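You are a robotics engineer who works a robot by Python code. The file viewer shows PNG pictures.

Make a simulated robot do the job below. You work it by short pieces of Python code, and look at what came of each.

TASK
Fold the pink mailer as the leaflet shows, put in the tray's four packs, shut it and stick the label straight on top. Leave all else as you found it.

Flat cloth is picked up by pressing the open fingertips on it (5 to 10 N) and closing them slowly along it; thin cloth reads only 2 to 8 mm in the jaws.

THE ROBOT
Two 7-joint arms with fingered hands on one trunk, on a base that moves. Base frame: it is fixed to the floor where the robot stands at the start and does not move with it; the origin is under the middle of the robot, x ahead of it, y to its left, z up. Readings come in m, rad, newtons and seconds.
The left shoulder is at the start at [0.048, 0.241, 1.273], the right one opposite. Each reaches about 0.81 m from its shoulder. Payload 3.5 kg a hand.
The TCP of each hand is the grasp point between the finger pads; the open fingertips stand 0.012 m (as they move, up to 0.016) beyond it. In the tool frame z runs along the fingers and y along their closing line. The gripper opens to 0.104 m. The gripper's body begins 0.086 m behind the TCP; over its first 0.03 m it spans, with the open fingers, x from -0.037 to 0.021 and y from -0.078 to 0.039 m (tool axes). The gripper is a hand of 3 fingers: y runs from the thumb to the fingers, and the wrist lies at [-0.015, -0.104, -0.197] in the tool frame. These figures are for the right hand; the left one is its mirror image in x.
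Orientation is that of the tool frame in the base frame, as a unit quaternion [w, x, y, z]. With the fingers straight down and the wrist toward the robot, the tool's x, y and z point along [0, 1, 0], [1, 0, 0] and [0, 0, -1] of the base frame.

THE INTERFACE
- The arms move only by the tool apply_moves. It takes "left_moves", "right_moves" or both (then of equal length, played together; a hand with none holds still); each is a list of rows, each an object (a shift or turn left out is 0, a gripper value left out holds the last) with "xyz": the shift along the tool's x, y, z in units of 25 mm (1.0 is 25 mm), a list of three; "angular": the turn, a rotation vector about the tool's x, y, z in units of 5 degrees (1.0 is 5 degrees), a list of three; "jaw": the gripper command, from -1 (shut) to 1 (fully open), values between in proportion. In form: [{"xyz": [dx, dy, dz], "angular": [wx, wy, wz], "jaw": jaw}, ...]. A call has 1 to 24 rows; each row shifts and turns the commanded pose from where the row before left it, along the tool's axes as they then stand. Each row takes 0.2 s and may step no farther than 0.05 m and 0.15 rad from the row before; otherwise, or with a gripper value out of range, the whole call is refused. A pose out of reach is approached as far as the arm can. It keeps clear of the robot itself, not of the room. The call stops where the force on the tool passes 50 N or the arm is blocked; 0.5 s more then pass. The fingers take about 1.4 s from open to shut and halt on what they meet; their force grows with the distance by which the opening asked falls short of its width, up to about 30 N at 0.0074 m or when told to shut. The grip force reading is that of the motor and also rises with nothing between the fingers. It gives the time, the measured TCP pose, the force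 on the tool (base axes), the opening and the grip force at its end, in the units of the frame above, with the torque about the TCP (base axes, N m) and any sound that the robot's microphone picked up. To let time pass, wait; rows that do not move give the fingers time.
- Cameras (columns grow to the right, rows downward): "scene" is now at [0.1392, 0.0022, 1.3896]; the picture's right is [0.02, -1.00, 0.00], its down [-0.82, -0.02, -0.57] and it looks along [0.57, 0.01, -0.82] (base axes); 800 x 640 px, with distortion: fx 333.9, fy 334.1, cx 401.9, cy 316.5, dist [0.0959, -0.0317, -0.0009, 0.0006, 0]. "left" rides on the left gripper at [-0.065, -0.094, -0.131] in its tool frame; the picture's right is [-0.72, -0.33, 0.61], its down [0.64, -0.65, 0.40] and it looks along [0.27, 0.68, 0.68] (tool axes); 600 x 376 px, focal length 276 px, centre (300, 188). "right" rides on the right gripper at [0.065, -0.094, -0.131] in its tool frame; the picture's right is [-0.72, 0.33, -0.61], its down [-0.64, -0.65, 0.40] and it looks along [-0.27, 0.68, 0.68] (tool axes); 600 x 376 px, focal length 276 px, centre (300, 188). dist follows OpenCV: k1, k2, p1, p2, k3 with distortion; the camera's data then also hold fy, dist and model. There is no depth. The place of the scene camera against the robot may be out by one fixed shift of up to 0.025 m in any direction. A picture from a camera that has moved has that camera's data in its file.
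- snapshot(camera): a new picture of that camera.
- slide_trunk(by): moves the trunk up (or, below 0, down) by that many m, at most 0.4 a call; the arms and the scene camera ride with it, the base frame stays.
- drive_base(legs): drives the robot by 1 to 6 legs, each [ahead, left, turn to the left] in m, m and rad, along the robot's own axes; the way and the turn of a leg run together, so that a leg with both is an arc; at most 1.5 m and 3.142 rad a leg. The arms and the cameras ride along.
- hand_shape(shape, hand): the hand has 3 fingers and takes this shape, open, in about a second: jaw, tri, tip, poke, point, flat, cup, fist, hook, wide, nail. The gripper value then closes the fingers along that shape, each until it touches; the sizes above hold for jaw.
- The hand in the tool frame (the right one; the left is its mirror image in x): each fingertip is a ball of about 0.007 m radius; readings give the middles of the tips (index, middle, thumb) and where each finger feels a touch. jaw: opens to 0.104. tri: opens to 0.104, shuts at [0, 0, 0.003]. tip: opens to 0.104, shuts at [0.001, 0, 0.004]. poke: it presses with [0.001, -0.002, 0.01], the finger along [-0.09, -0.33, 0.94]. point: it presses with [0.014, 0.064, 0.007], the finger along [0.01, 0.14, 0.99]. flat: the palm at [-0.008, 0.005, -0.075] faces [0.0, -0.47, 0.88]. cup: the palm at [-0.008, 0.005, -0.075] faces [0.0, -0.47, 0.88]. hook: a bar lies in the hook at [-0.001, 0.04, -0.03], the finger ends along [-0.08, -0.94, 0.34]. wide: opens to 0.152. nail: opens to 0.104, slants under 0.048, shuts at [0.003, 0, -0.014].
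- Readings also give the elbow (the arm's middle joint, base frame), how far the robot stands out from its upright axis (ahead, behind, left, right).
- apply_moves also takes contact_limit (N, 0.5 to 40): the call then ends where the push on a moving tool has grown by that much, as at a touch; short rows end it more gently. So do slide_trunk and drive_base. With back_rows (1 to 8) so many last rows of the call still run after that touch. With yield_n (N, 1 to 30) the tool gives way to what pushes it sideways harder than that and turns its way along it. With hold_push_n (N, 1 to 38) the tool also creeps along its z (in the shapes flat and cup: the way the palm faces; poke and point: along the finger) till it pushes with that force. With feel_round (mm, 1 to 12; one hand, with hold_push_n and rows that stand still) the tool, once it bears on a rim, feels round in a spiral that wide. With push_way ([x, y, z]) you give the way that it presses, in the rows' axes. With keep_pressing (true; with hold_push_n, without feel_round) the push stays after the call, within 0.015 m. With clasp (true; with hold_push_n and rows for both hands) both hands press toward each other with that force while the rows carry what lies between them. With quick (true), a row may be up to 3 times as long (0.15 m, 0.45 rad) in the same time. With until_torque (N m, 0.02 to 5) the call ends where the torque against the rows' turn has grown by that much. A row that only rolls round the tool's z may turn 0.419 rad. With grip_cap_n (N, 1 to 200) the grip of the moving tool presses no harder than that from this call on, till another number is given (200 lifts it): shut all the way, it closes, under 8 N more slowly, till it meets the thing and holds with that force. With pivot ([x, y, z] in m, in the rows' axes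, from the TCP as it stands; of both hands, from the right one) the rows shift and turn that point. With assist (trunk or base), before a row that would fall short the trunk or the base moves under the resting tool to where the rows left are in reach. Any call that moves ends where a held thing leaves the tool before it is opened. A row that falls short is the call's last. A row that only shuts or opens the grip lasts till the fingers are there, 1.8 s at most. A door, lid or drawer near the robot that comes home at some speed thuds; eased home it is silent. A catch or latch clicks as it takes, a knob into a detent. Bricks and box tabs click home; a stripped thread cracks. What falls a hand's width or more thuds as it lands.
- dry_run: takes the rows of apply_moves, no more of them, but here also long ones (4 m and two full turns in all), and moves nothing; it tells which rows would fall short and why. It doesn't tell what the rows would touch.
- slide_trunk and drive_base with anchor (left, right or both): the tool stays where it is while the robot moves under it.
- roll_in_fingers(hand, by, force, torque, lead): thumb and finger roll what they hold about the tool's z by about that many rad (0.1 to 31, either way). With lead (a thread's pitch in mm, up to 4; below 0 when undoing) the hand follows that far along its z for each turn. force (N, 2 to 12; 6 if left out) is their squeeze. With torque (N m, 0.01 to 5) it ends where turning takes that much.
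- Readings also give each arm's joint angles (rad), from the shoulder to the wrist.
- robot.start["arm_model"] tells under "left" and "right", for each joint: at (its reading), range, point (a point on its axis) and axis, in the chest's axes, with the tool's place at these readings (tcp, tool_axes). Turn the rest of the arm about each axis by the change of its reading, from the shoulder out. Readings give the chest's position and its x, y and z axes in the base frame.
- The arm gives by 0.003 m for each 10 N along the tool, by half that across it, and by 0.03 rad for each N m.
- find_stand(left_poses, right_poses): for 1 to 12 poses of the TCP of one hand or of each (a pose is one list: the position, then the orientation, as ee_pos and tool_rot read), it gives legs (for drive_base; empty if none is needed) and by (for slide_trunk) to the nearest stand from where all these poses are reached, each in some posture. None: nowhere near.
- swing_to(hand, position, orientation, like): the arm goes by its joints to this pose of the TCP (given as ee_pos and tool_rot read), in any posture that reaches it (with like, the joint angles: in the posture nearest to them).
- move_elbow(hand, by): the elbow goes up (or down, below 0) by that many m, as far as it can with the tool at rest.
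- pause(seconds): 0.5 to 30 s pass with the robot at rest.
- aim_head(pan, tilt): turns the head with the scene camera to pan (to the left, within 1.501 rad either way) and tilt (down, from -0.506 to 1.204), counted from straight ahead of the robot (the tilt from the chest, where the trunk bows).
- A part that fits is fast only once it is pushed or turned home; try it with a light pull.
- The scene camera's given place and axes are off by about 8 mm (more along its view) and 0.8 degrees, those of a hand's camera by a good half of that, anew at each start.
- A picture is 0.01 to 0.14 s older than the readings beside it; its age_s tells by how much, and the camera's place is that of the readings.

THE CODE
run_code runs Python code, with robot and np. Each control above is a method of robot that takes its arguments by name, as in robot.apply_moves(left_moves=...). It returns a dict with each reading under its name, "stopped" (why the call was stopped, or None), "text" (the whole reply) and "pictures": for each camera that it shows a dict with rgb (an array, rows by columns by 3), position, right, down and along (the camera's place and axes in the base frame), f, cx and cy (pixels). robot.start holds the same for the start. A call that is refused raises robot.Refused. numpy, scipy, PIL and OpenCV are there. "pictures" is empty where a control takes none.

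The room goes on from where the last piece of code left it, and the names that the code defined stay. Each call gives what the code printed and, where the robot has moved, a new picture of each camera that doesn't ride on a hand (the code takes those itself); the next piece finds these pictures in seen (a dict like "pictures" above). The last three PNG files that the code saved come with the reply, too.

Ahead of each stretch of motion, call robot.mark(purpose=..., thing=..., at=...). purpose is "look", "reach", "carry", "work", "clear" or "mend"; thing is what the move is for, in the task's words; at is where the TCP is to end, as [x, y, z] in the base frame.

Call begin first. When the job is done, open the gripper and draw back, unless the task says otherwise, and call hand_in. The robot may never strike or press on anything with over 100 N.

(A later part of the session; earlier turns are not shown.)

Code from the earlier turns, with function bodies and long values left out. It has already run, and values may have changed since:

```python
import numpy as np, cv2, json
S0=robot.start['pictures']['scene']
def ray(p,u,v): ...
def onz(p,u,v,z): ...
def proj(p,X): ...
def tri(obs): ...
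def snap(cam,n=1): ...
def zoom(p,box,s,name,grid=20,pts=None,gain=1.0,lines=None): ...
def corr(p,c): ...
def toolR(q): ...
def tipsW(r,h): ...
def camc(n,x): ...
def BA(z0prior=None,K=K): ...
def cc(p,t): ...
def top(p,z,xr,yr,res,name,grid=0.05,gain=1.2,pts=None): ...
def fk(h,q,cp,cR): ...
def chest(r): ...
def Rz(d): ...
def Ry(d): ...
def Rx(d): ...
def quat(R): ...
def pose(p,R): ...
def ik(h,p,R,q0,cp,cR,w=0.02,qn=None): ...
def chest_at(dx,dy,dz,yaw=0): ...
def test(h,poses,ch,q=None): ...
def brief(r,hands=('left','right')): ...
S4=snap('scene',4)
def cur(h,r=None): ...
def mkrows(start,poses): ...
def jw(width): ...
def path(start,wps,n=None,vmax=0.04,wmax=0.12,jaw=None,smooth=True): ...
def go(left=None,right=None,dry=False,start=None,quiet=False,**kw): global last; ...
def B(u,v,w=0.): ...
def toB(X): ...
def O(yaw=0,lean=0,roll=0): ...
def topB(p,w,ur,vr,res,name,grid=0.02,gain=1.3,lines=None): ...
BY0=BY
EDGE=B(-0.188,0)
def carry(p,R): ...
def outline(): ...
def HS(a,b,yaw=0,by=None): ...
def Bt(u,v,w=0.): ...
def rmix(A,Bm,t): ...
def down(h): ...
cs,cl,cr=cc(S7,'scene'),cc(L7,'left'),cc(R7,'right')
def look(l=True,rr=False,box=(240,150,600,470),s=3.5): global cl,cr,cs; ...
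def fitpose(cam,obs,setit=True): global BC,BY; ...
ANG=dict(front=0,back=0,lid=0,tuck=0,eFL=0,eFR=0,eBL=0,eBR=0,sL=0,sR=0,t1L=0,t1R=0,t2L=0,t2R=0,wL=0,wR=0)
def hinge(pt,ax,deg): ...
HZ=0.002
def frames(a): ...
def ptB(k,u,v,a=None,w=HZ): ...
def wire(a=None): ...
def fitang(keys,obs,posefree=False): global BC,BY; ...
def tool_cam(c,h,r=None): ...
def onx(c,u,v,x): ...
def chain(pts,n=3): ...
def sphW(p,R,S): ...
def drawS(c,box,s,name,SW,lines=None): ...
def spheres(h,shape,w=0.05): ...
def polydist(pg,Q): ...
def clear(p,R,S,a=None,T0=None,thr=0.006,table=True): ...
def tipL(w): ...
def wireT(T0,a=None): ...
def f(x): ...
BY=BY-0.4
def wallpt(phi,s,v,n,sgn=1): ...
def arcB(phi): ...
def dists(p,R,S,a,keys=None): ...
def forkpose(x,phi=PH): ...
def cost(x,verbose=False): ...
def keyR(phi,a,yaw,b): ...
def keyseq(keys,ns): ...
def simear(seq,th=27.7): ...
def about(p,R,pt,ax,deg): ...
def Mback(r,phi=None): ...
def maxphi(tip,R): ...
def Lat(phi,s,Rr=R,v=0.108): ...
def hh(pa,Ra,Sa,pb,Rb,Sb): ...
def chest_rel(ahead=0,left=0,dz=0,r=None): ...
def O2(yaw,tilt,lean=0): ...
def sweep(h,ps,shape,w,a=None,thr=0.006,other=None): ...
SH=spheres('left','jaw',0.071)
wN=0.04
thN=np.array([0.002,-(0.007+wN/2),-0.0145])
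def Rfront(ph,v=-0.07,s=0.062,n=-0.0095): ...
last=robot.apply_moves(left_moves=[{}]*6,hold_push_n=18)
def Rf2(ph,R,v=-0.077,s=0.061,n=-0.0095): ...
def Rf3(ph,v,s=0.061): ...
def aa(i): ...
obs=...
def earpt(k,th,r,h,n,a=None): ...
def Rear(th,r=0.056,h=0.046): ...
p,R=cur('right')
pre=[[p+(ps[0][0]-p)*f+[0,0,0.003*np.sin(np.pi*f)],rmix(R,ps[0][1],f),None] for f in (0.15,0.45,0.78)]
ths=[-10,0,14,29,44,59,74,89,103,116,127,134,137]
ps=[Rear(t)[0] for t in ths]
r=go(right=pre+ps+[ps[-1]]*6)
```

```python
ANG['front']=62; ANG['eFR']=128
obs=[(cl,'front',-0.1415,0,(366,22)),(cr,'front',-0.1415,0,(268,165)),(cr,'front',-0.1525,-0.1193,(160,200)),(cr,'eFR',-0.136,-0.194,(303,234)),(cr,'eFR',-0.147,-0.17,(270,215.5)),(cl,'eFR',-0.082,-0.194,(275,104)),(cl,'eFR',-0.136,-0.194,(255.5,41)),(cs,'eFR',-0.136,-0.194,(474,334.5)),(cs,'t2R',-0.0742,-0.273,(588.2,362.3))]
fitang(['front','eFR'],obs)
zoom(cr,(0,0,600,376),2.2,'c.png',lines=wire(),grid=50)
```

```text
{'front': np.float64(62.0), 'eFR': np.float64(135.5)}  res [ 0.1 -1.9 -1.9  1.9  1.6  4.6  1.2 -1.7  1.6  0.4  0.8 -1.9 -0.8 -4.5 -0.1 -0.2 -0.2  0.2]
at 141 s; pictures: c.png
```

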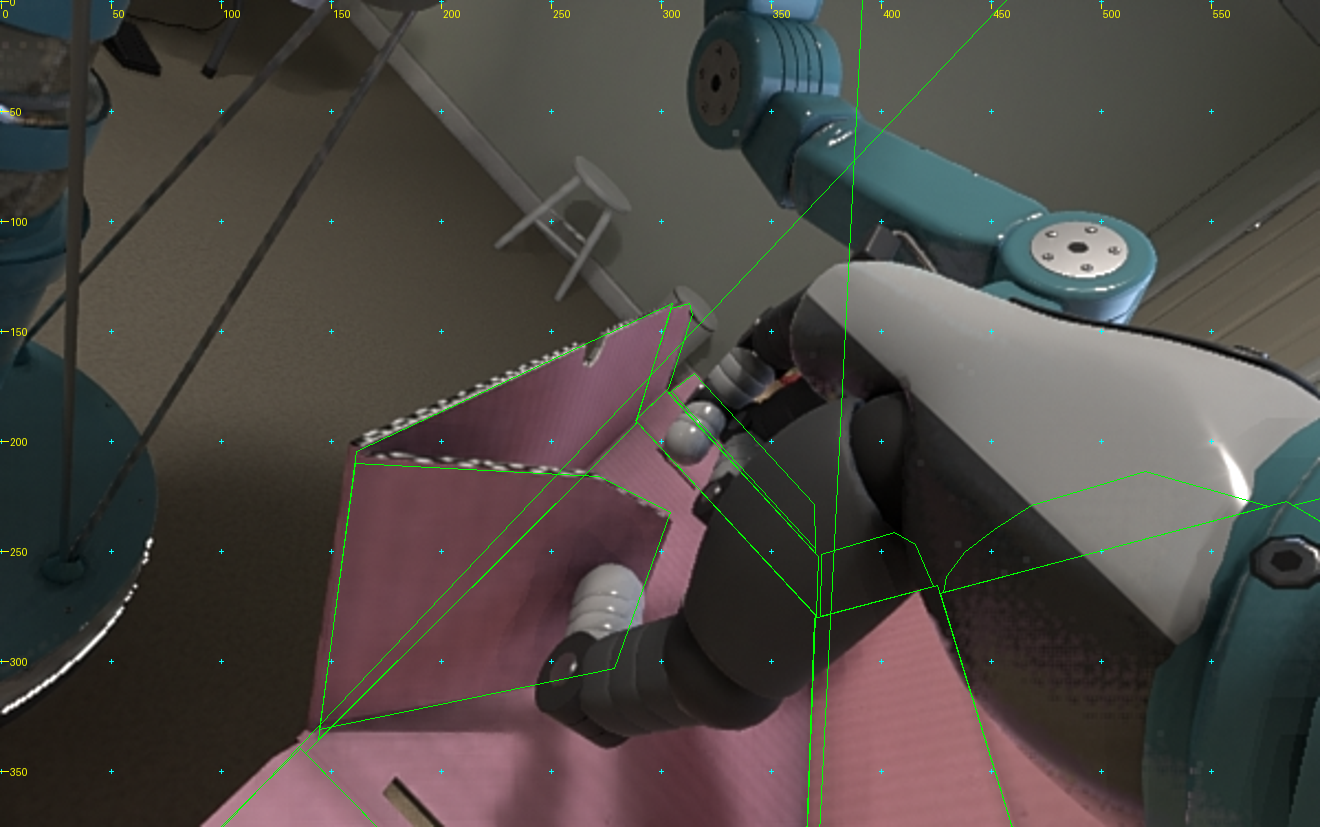

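```python
zoom(cs,(540,110,800,380),4.5,'a.png')
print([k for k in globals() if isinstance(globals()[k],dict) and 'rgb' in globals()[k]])
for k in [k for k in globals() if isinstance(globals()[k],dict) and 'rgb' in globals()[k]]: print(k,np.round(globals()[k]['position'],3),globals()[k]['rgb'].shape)
```

```text
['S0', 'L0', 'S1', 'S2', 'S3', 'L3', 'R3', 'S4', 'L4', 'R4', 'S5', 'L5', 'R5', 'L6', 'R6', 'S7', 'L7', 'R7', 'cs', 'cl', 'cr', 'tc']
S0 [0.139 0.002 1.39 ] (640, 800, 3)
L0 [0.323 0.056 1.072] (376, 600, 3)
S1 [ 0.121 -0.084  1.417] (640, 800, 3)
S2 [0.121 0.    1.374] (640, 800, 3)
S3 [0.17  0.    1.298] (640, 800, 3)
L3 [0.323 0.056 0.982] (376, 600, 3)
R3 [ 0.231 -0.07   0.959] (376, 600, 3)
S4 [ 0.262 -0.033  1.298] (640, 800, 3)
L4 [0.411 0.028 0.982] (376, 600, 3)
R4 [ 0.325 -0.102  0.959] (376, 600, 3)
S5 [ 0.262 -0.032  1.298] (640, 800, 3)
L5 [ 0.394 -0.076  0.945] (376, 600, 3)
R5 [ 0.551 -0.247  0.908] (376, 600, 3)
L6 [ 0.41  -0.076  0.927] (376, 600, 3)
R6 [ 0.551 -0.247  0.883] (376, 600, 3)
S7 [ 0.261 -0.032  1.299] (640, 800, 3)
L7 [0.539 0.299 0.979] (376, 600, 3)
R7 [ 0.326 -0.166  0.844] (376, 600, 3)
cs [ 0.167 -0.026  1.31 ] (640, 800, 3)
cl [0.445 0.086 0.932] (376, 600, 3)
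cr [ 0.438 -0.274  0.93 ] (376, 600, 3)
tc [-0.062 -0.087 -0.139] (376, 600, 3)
at 141 s; pictures: a.png
```

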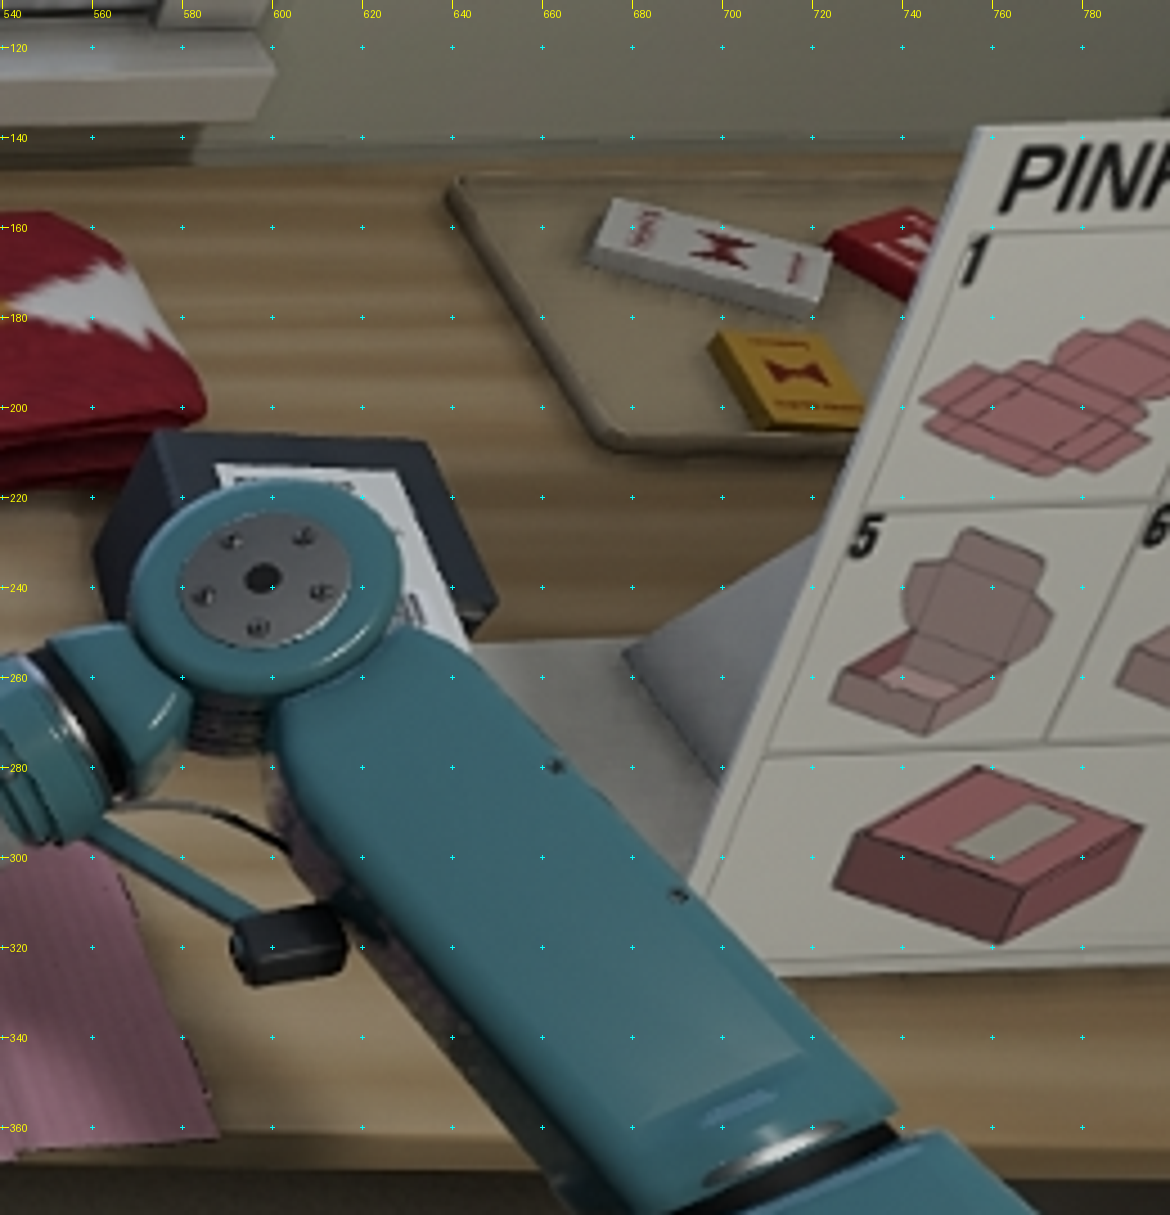

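```python
c0=cc(S0,'scene'); c4=cc(S4,'scene')
zoom(c0,(540,110,800,380),4.5,'a.png'); zoom(c4,(540,130,800,400),4.5,'b.png')
```

```text
at 141 s; pictures: a.png, b.png
```

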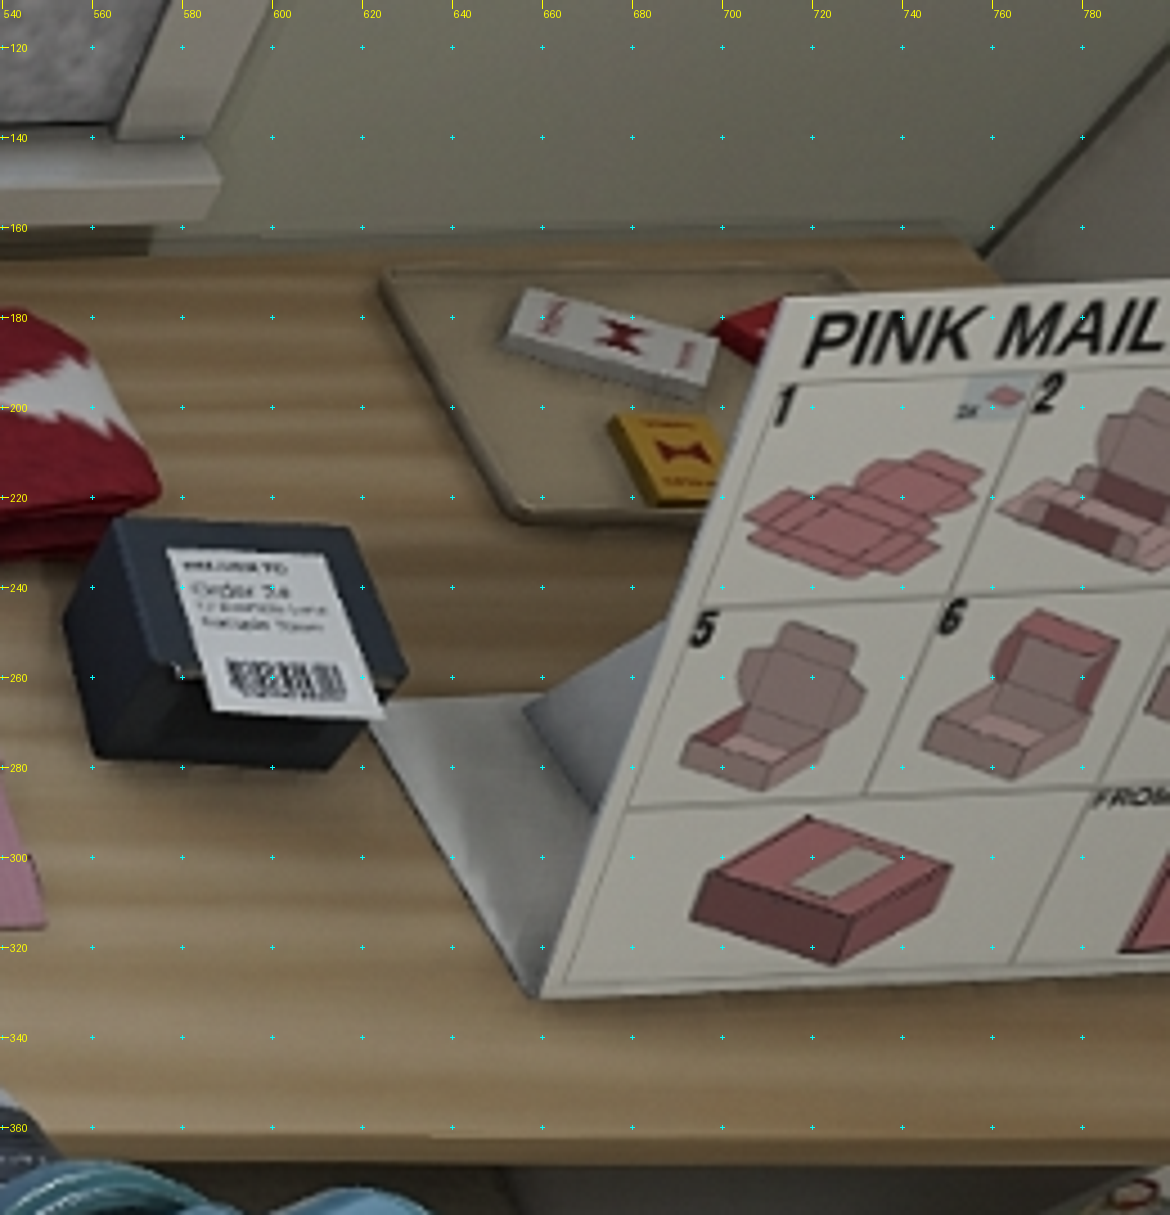

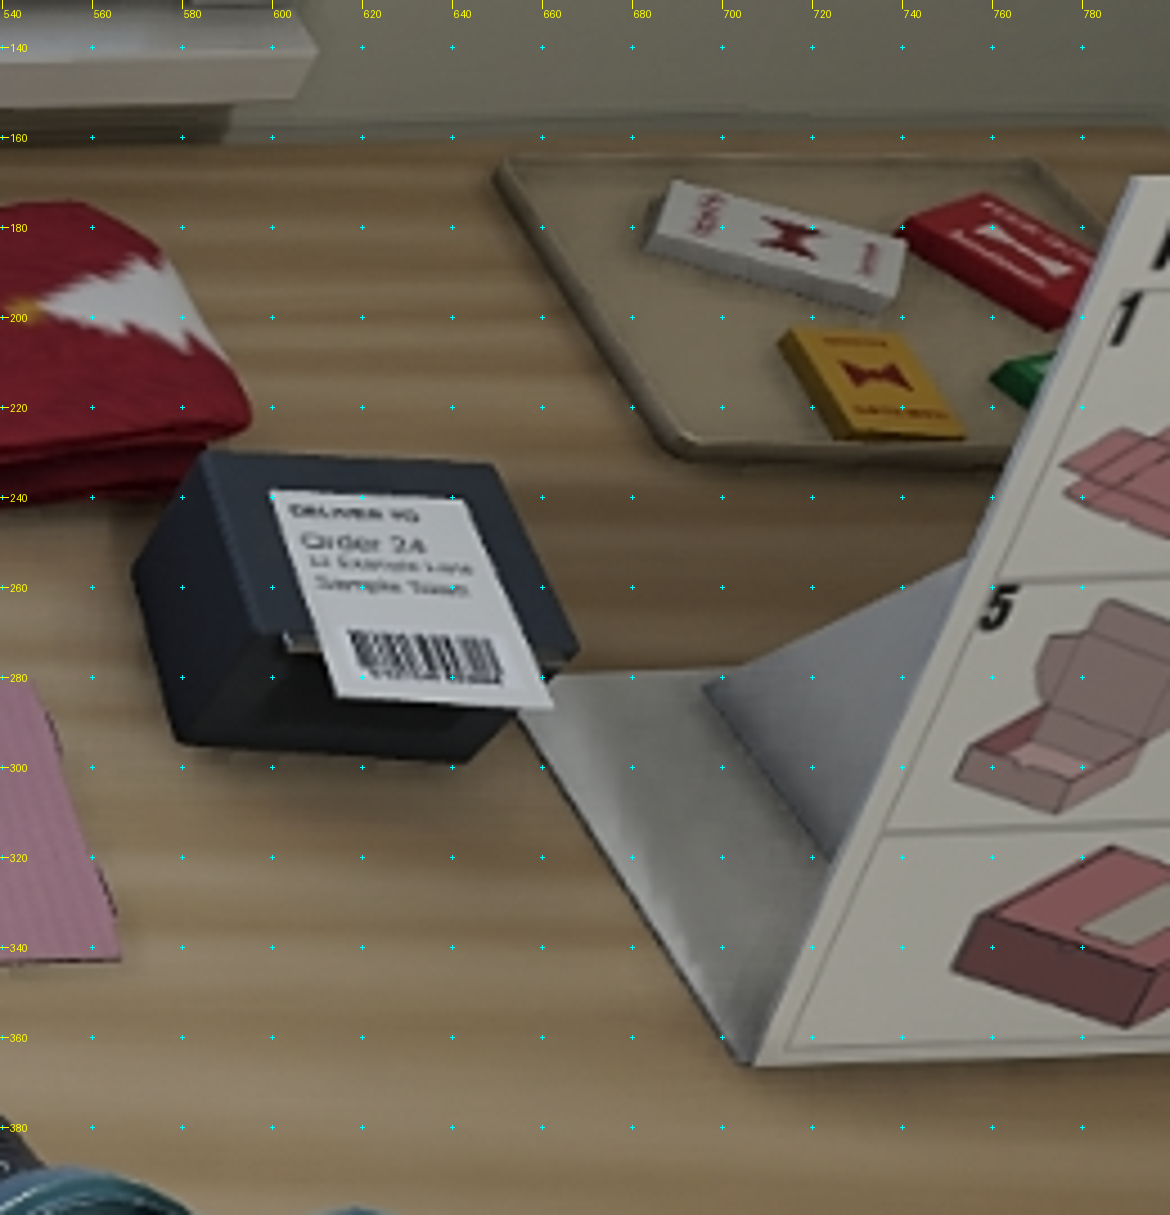

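```python
print('leaflet top left',tri([(c0,712.5,175.5),(c4,791,168.5),(cs,756,137.5)]))
print('leaflet bottom left',tri([(c0,659.5,331),(c4,707,366)]),onz(c4,707,366,0.78))
print('disp top back left',tri([(c0,565,224.5),(c4,585,229.5),(cs,574,205)]))
print('disp top back right',tri([(c0,617,226.5),(c4,649,232.5),(cs,634,207.5)]))
print('disp top front right',tri([(c0,630,259),(c4,668,274),(cs,650,243.5)]))
print('disp bottom fl',onz(c4,579,294.5,0.78),'fr',onz(c4,643,299,0.78),'bl',onz(c4,568.5,256,0.78))
print('label bl',tri([(c0,576.5,231.3),(c4,599.5,238.3),(cs,587.5,212.7)]))
print('label br',tri([(c0,611,232.5),(c4,642.3,240.5),(cs,627.5,214.7)]))
print('label fl',tri([(c0,586.8,267.3),(c4,614.5,284.2)]))
print('label fr',tri([(c0,625,269.2),(c4,662.5,286.8)]))
print('white',tri([(c0,656.5,173.5),(c4,689,169.5),(cs,676,153.5)]),tri([(c0,699,184.5),(c4,741,183),(cs,724.5,165.5)]),tri([(c0,696,195),(c4,736,196),(cs,721,176.5)]),tri([(c0,653,184),(c4,684,182),(cs,672.5,164)]))
```

```text
leaflet top left (array([ 0.6815, -0.5062,  1.0456]), [0.0002, 0.0004, 0.0004])
leaflet bottom left (array([ 0.5336, -0.5267,  0.7849]), [0.0002, 0.0002]) [ 0.5361 -0.5312  0.78  ]
disp top back left (array([ 0.7849, -0.3662,  0.8557]), [0.0003, 0.0006, 0.0005])
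disp top back right (array([ 0.784 , -0.4865,  0.8514]), [0.0003, 0.0003, 0.0002])
disp top front right (array([ 0.6758, -0.4791,  0.8526]), [0.0001, 0.0001, 0.0001])
disp bottom fl [ 0.6834 -0.364   0.78  ] fr [ 0.6767 -0.4805  0.78  ] bl [ 0.7898 -0.3686  0.78  ]
label bl (array([ 0.7627, -0.3882,  0.854 ]), [0.0002, 0.0004, 0.0003])
label br (array([ 0.7631, -0.4678,  0.8502]), [0.0007, 0.0003, 0.0005])
label fl (array([ 0.6427, -0.3769,  0.8594]), [0.0001, 0.0001])
label fr (array([ 0.6486, -0.4619,  0.8492]), [0.0001, 0.0001])
white (array([ 1.0915, -0.7247,  0.7921]), [0.0004, 0.0004, 0.0]) (array([ 1.0278, -0.8122,  0.7977]), [0.0004, 0.0002, 0.0004]) (array([ 1.002 , -0.8031,  0.7821]), [0.0006, 0.0017, 0.0013]) (array([ 1.0516, -0.7042,  0.7848]), [0.0012, 0.0018, 0.0017])
at 141 s; pictures: none, as the robot has not moved
```

```python
def segd(P,a,b):
    a=np.array(a);b=np.array(b); t=np.clip((P-a)@(b-a)/((b-a)@(b-a)),0,1); return np.linalg.norm(P-(a+t[:,None]*(b-a)),axis=1)
def boxd(P,lo,hi): return np.linalg.norm(np.maximum(0,np.maximum(np.array(lo)-P,P-np.array(hi))),axis=1)
LF0=np.array([0.535,-0.528,0.78]); LF1=np.array([0.6815,-0.506,1.046]); LFd=np.array([0.12,-0.99,0.0]); LFd/=np.linalg.norm(LFd)
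def leafd(P):
    e=LF1-LF0; L=np.linalg.norm(e); e=e/L; d=LFd-(LFd@e)*e; d/=np.linalg.norm(d)
    Q=P-LF0; a=np.clip(Q@e,0,L); b=np.clip(Q@d,0,0.45); return np.linalg.norm(Q-a[:,None]*e-b[:,None]*d,axis=1)
def env(h,p,R,S,q,ch=None):
    ch=ch or chest(last); q,ep,er=ik(h,np.array(p),R,q,*ch); _,_,pts=fk(h,q,*ch)
    el,wr=np.array(pts[3]),np.array(pts[5]); sh=np.array(pts[1])
    A=np.array([np.r_[el+(wr-el)*t,0.05] for t in np.linspace(0,1,8)]+[np.r_[sh+(el-sh)*t,0.06] for t in np.linspace(0.3,1,6)])
    W=np.vstack([sphW(p,R,S),A]); P=W[:,:3]; r=W[:,3]
    o={'leaf':(leafd(P)-r).min(),'disp':(boxd(P,[0.677,-0.487,0.78],[0.79,-0.364,0.853])-r).min(),'label':(boxd(P,[0.643,-0.467,0.85],[0.76,-0.378,0.856])-r).min(),'armtable':(boxd(A[:,:3],[0.445,-2,0.74],[1.2,2,0.78])-A[:,3]).min()}
    return q,' '.join('%s %.0f'%(k,v*1000) for k,v in o.items() if v<0.06)+(' IK! %.3f %.2f'%(ep,er) if ep>0.002 or er>0.02 else '')
def sweep(h,ps,shape,w,a=None,thr=0.006,other=None,arm=False):
    qq=last[h+'_joint angles']
    for i,q in enumerate(ps):
        ww=w if (len(q)<3 or q[2] is None) else (q[2]+1)*0.052
        S=spheres(h,shape,ww); aa=a(i) if callable(a) else a; e=''
        if arm: qq,e=env(h,q[0],q[1],S,qq); e='| '+e+' q4 %.2f q6 %.2f'%(qq[3],qq[5])
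        print(i,np.round(toB(q[0]),3),clear(q[0],q[1],S,aa,thr=thr),('| '+hh(*other,q[0],q[1],S)) if other else '',e)
def Rrel(th,r,yaw,h=0.046):
    a=dict(ANG); a['front']=np.interp(th,[80,135],[75,64]); R=O(yaw,22); a['eFR']=max(th,76)
    return [earpt('eFR',th,r,h,-0.0095,a)-R@thN,R,None],a
spec=[(131,0.058,102,.044),(119,0.061,96,.044),(105,0.064,90,.046),(91,0.068,84,.048),(78,0.076,78,.052),(70,0.09,72,.06)]
ps=[Rrel(*s)[0] for s in spec]
ps+=[[B(0.024,-0.165,0.083),O(66,22),None],[B(0.034,-0.185,0.088),O(60,22),None],[B(0.037,-0.19,0.088),O(58,22),None]]
sweep('right',ps,'nail',wN,a=lambda i:Rrel(*spec[min(i,5)])[1],thr=0.012,arm=True)
a=Rrel(*spec[5])[1]
print('open:',clear(ps[-1][0],ps[-1][1],spheres('right','jaw',0.104),a,thr=0.02))
```

```text
0 [-0.057 -0.058  0.06 ] eFR:t0_[-0]  |  q4 1.47 q6 -1.50
1 [-0.044 -0.068  0.062] eFR:t0_[0]  |  q4 1.49 q6 -1.44
2 [-0.032 -0.081  0.064] eFR:t0_[0]  |  q4 1.52 q6 -1.38
3 [-0.023 -0.098  0.065] eFR:t0_[-0]  |  q4 1.55 q6 -1.32
4 [-0.014 -0.115  0.068] eFR:t0_[0]  |  q4 1.58 q6 -1.27
5 [-0.004 -0.131  0.078]   |  q4 1.63 q6 -1.21
6 [ 0.024 -0.165  0.083]   |  q4 1.54 q6 -1.19
7 [ 0.034 -0.185  0.088]   |  q4 1.56 q6 -1.14
8 [ 0.037 -0.19   0.088]   |  q4 1.57 q6 -1.12
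open:
at 141 s; pictures: none, as the robot has not moved
```

```python
robot.mark(purpose='reach',thing='back right ear of the pink mailer',at=[float(v) for v in B(0.095,-0.21,0.035)])
go(right=ps)
last=robot.hand_shape(shape='jaw',hand='right'); print(last['right_fingertips'],last['left_ft_force'])
look(True,True,box=(330,220,630,420),s=4.5)
```

```text
t 143.4 stopped: None
right [ 0.5604 -0.2517  0.8683] [0.043, 0.235, 0.953, 0.187] F [-0.6, 0.0, 0.5] M [0.03, 0.04, -0.02] w 0.0415 gf 0.0 q [0.557, 0.665, -0.257, 1.546, 1.534, -1.131, -0.953]
  * left_touch [[-0.0099, 0.0436, 0.0125], [0.0075, 0.0407, 0.012], [-0.0031, -0.0411, 0.0105]]
  * right joints allow a turn about the tool's z of [2.967, -2.269]
[[0.0057, 0.0568, 0.0035], [-0.0108, 0.0567, 0.0039], [0.0012, -0.0579, 0.0021]] [1.5, -1.8, 17.4]
at 149 s; pictures: scene, a.png, b.png, c.png
```

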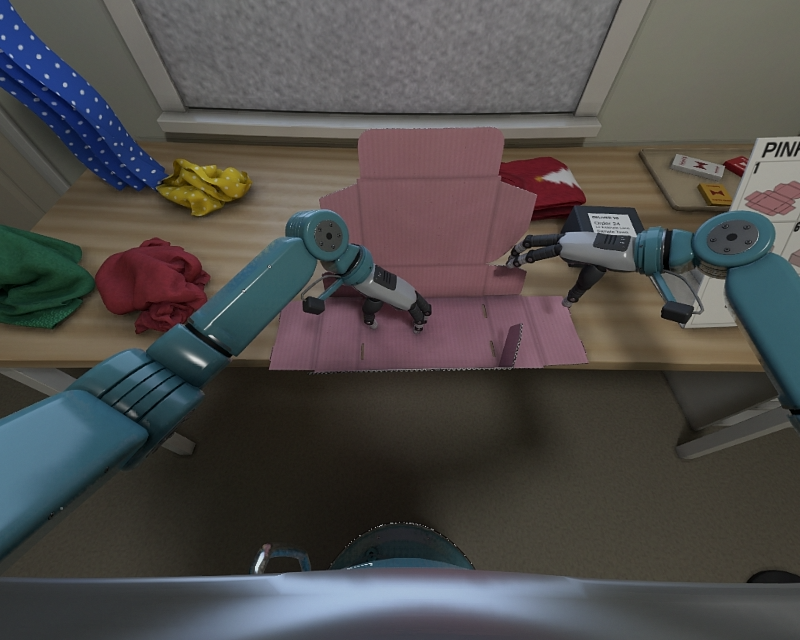

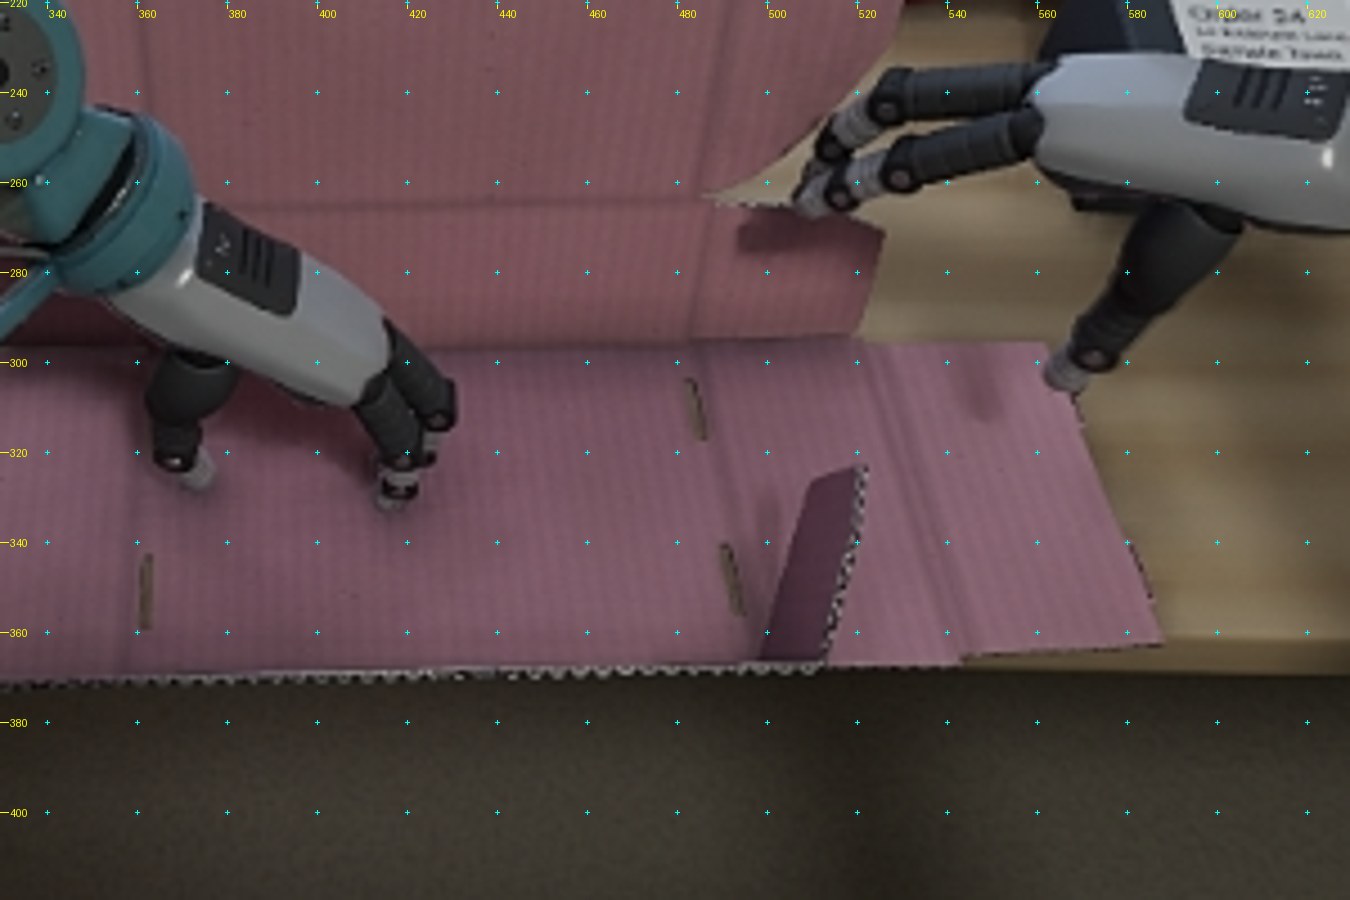

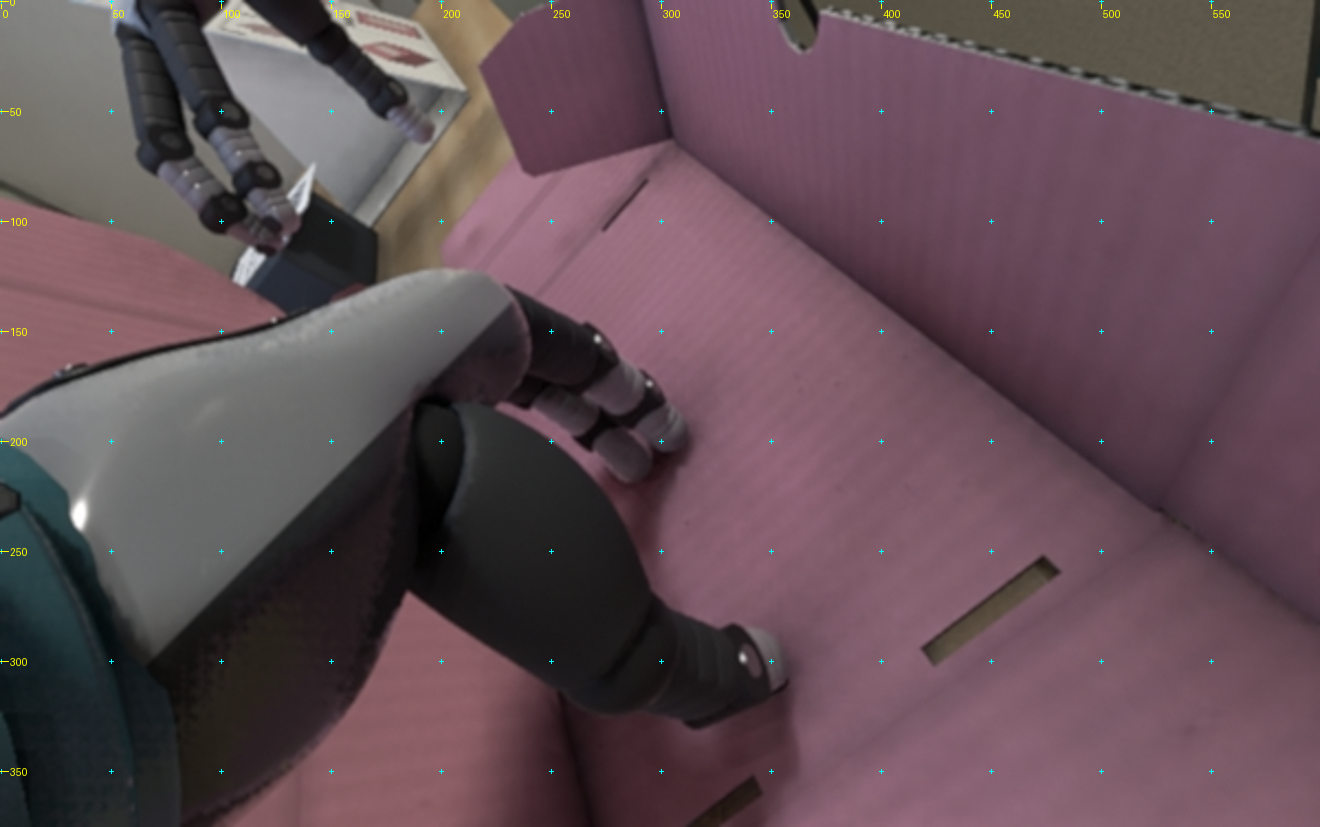

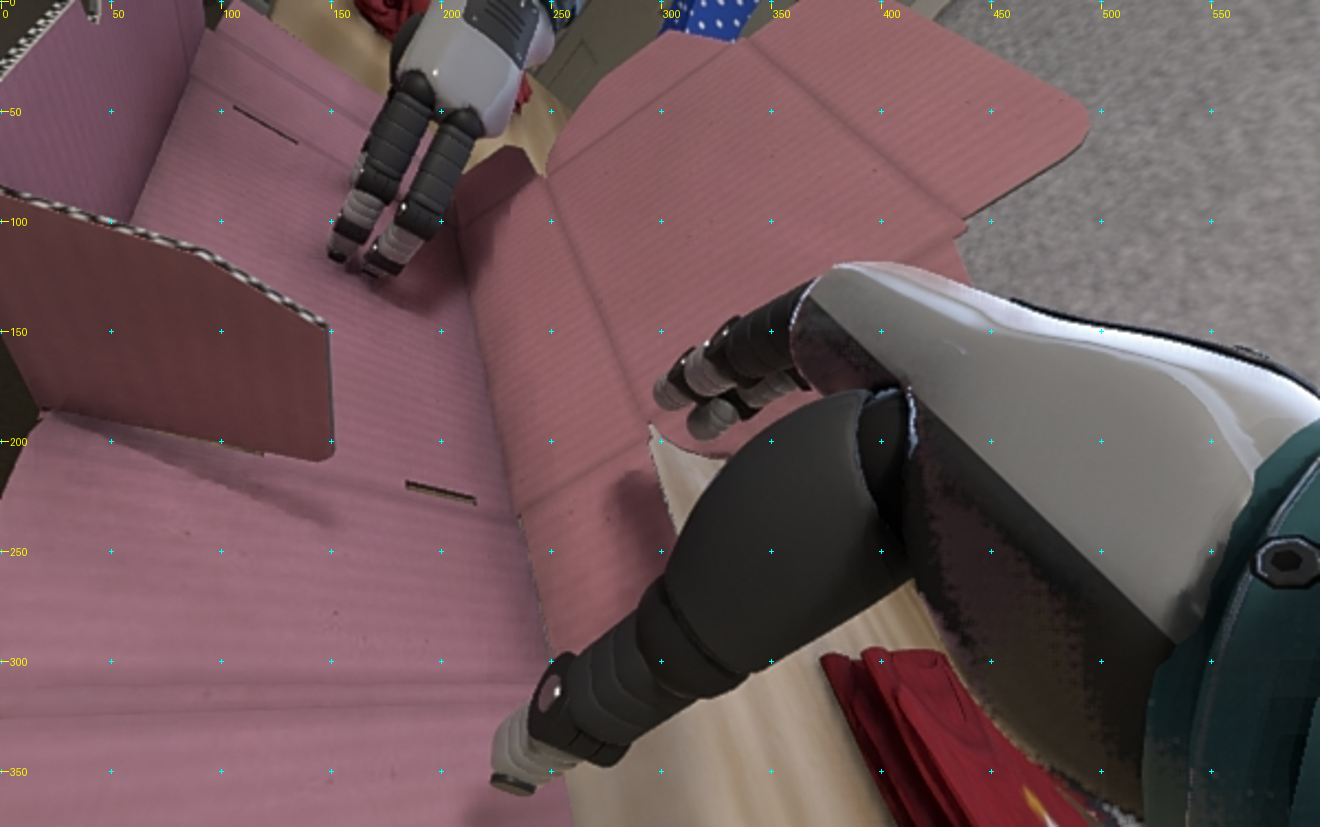

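```python
ANG['eFR']=70
obs=[(cl,'front',-0.1415,0,(366,22)),(cr,'eFR',-0.136,-0.194,(148,147)),(cr,'eFR',-0.147,-0.17,(92,113)),(cl,'eFR',-0.082,-0.194,(239,80)),(cl,'eFR',-0.136,-0.194,(218,28.5)),(cs,'eFR',-0.136,-0.194,(521,323)),(cs,'t2R',-0.0742,-0.273,(588.2,362.3)),(cr,'floor',0.042,-0.1167,(200,223)),(cr,'floor',-0.042,0.1167,(120,56.5)),(cl,'floor',-0.042,0.1167,(449.5,277)),(cs,'lid',0.304,0.111,(357.5,178.7)),(cs,'lid',0.304,-0.111,(499.5,175.5))]
fitang(['front','eFR','back'],obs,posefree=True)
zoom(cr,(0,0,600,376),2.2,'c.png',lines=wire(),grid=50)
wB=0.085
def tips(h,w):
    sx=1 if h=='right' else -1; yt=0.007+w/2
    return np.array([sx*0.0057,yt,0.004]),np.array([-sx*0.0113,yt,0.004]),np.array([0,-yt-0.001,0.003])
def earfing(k,th,wall,R,r=0.06,wabs=0.031,w=wB,gap=0.0,h='right'):
    a=dict(ANG); a['front' if k[1]=='F' else 'back']=wall; a[k]=th
    p0=earpt(k,th,r,0.02,0,a); p1=earpt(k,th,r,0.04,0,a); n=earpt(k,th,r,0.02,-1,a)-p0
    f=(0.78+wabs-(p0+n*0.0082)[2])/(p1[2]-p0[2]); c=p0+f*(p1-p0)
    ti,tm,_=tips(h,w); lead=max(0,-(R@(tm-ti))@n)
    return [c+n*(0.0082+gap+lead)-R@ti,R,jw(w)],a
def Rb(th,gap=0):
    return earfing('eBR',th,np.interp(th,[0,12,70,135],[ANG['back'],86,86,78]),O(np.interp(th,[0,135],[58,84]),7),gap=gap)
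ths=[0,12,30,50,70,90,110,125,135]
ps=[Rb(t)[0] for t in ths]
sweep('right',ps,'jaw',wB,a=lambda i:Rb(ths[i])[1],thr=0.012,other=(*cur('left'),SH),arm=True)
pa=Rb(0,0.008)[0]
app=path(cur('right'),[(pa[0]+Rz(BY)@[-0.012,-0.014,0.052],rmix(cur('right')[1],pa[1],0.8)),(pa[0]+Rz(BY)@[0.008,-0.012,0.036],pa[1]),(pa[0],pa[1])],vmax=0.022,jaw=jw(wB))
sweep('right',app,'jaw',wB,thr=0.015,arm=True)
```

```text
{'front': np.float64(63.9), 'eFR': np.float64(70.1), 'back': np.float64(71.4)} (array([ 0.5048, -0.0627,  0.78  ]), np.float64(3.6244258989754075)) res [-0.9 -3.3 -0.4 -1.1  2.9  1.7 -0.9 -0.8 -4.1 -4.2  1.2  0.3 -0.1  3.  -0.2  1.5  1.5  0.7  2.6  1.9  1.8 -1.   0.6  0.9]
0 [ 0.076 -0.224  0.029] eBR:i3_[-8] t2R:t0+[11] TABLE:t0[13] | m6-i3 193 |  q4 1.23 q6 -1.20
1 [ 0.057 -0.226  0.029] eBR:i5_[-6] t2R:t0+[11] TABLE:t0[13] | m6-i3 186 |  q4 1.31 q6 -1.22
2 [ 0.041 -0.222  0.029] eBR:i5_[-4] t2R:t0+[11] TABLE:t0[13] | m6-i3 177 |  q4 1.36 q6 -1.24
3 [ 0.026 -0.212  0.029] eBR:i3_[-2] t2R:t0+[11] TABLE:t0[13] | m6-i3 162 |  q4 1.41 q6 -1.27
4 [ 0.017 -0.196  0.029] eBR:i3_[-1] t2R:t0+[11] TABLE:t0[13] | m6-i3 145 |  q4 1.44 q6 -1.29
5 [ 0.015 -0.177  0.029] eBR:i3_[-1] t2R:t0+[11] TABLE:t0[13] | m6-i3 124 |  q4 1.43 q6 -1.32
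6 [ 0.019 -0.159  0.029] eBR:m0_[-0] t1R:t0+[12] t2R:t0+[11] TABLE:t0[13] | m6-i3 106 |  q4 1.38 q6 -1.35
7 [ 0.024 -0.148  0.03 ] eBR:m0_[0] sR:t0+[12] t1R:t0+[12] TABLE:t0[14] | m6-i3 95 |  q4 1.33 q6 -1.38
8 [ 0.029 -0.14   0.03 ] eBR:m0_[0] TABLE:t0[14] | m6-i3 88 |  q4 1.29 q6 -1.39
0 [ 0.048 -0.2    0.087]   |  q4 1.51 q6 -1.15
1 [ 0.058 -0.217  0.083]   |  q4 1.44 q6 -1.20
2 [ 0.069 -0.234  0.079]   |  q4 1.36 q6 -1.25
3 [ 0.083 -0.237  0.069] eBR:i0_[11]  |  q4 1.25 q6 -1.26
4 [ 0.089 -0.234  0.054] eBR:i0_[6]  |  q4 1.19 q6 -1.25
5 [ 0.085 -0.227  0.036] eBR:i4_[-2]  |  q4 1.18 q6 -1.21
6 [ 0.083 -0.224  0.026] eBR:i5_[-6] t2R:t0+[8] TABLE:t0[10]  |  q4 1.18 q6 -1.19
at 149 s; pictures: c.png
```

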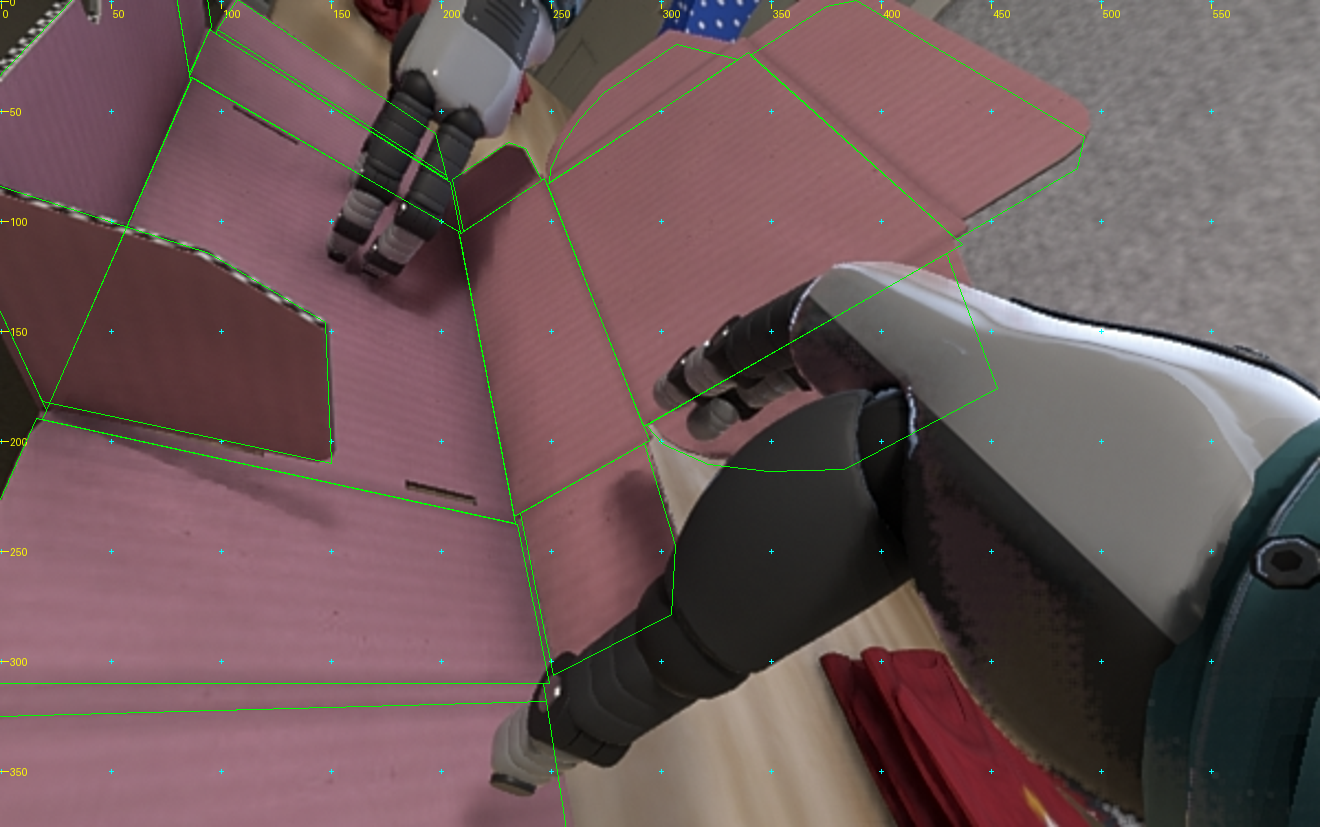

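```python
BC=np.array([0.507,-0.063,0.78]); BY=4.0; ANG.update(back=73,front=63,eFR=70)
pa=Rb(0,0.017)[0]
app=path(cur('right'),[(pa[0]+Rz(BY)@[-0.018,-0.012,0.054],rmix(cur('right')[1],pa[1],0.8)),(pa[0]+Rz(BY)@[0.003,-0.008,0.036],pa[1]),(pa[0]+[0,0,0.003],pa[1])],vmax=0.022,jaw=jw(wB))
sweep('right',app,'jaw',wB,thr=0.015)
# first touch
for g in np.arange(0,0.02,0.001):
    if clear(pa[0]+Rz(BY)@[-g,0,0.003],pa[1],spheres('right','jaw',wB),thr=0.0,table=False): break
print('touch after',g)
pull=[[pa[0]+Rz(BY)@[-(g+0.028)*f,-0.004*f,0.003],pa[1],jw(wB)] for f in (0.15,0.4,0.65,0.88,1.0)]
pl,Rl=cur('left'); n=len(app)
lrows=[[pl+[0,0,-0.006+0.0075*min(1,max(0,(i-n+4)/3))],Rl,None] for i in range(n+len(pull))]
r=go(left=lrows,right=app+pull,start={'left':(pl+[0,0,-0.006],Rl)}); print(r.get('right_touch'),r.get('left_touch'))
look(True,False,box=(230,120,630,460),s=3.5)
```

```text
0 [ 0.046 -0.199  0.087]   
1 [ 0.057 -0.215  0.083]   
2 [ 0.069 -0.231  0.079]   
3 [ 0.082 -0.235  0.07 ] eBR:i0_[10]  
4 [ 0.094 -0.231  0.056] eBR:i1_[11]  
5 [ 0.092 -0.227  0.037] eBR:i4_[6]  
6 [ 0.091 -0.224  0.027] eBR:i5_[3] t2R:t0+[9] TABLE:t0[11]  
touch after 0.004
t 153.5 stopped: None
left [ 0.5028 -0.0008  0.7948] [0.001, 1.0, 0.0, 0.0] F [0.0, 0.2, 3.5] M [-0.1, -0.02, -0.01] w 0.0708 gf 0.0 q [0.833, 0.197, -0.724, 1.335, 1.105, -1.382, -0.967]
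right [ 0.5807 -0.2866  0.8079] [0.015, 0.241, 0.969, 0.058] F [0.3, 0.8, 0.2] M [0.02, 0.03, -0.03] w 0.0865 gf 0.1 q [0.716, 0.632, -0.417, 1.302, 1.358, -1.199, -0.976]
  * left_touch [None, [0.0099, 0.0418, 0.0123], None]
  * right_touch [[0.0151, 0.0451, -0.0296], None, None]
  * left joints allow a turn about the tool's z of [1.047, -1.92]
  * right joints allow a turn about the tool's z of [3.665, -1.047]
[[0.0151, 0.0451, -0.0296], None, None] [None, [0.0099, 0.0418, 0.0123], None]
at 154 s; pictures: scene, a.png, b.png
```

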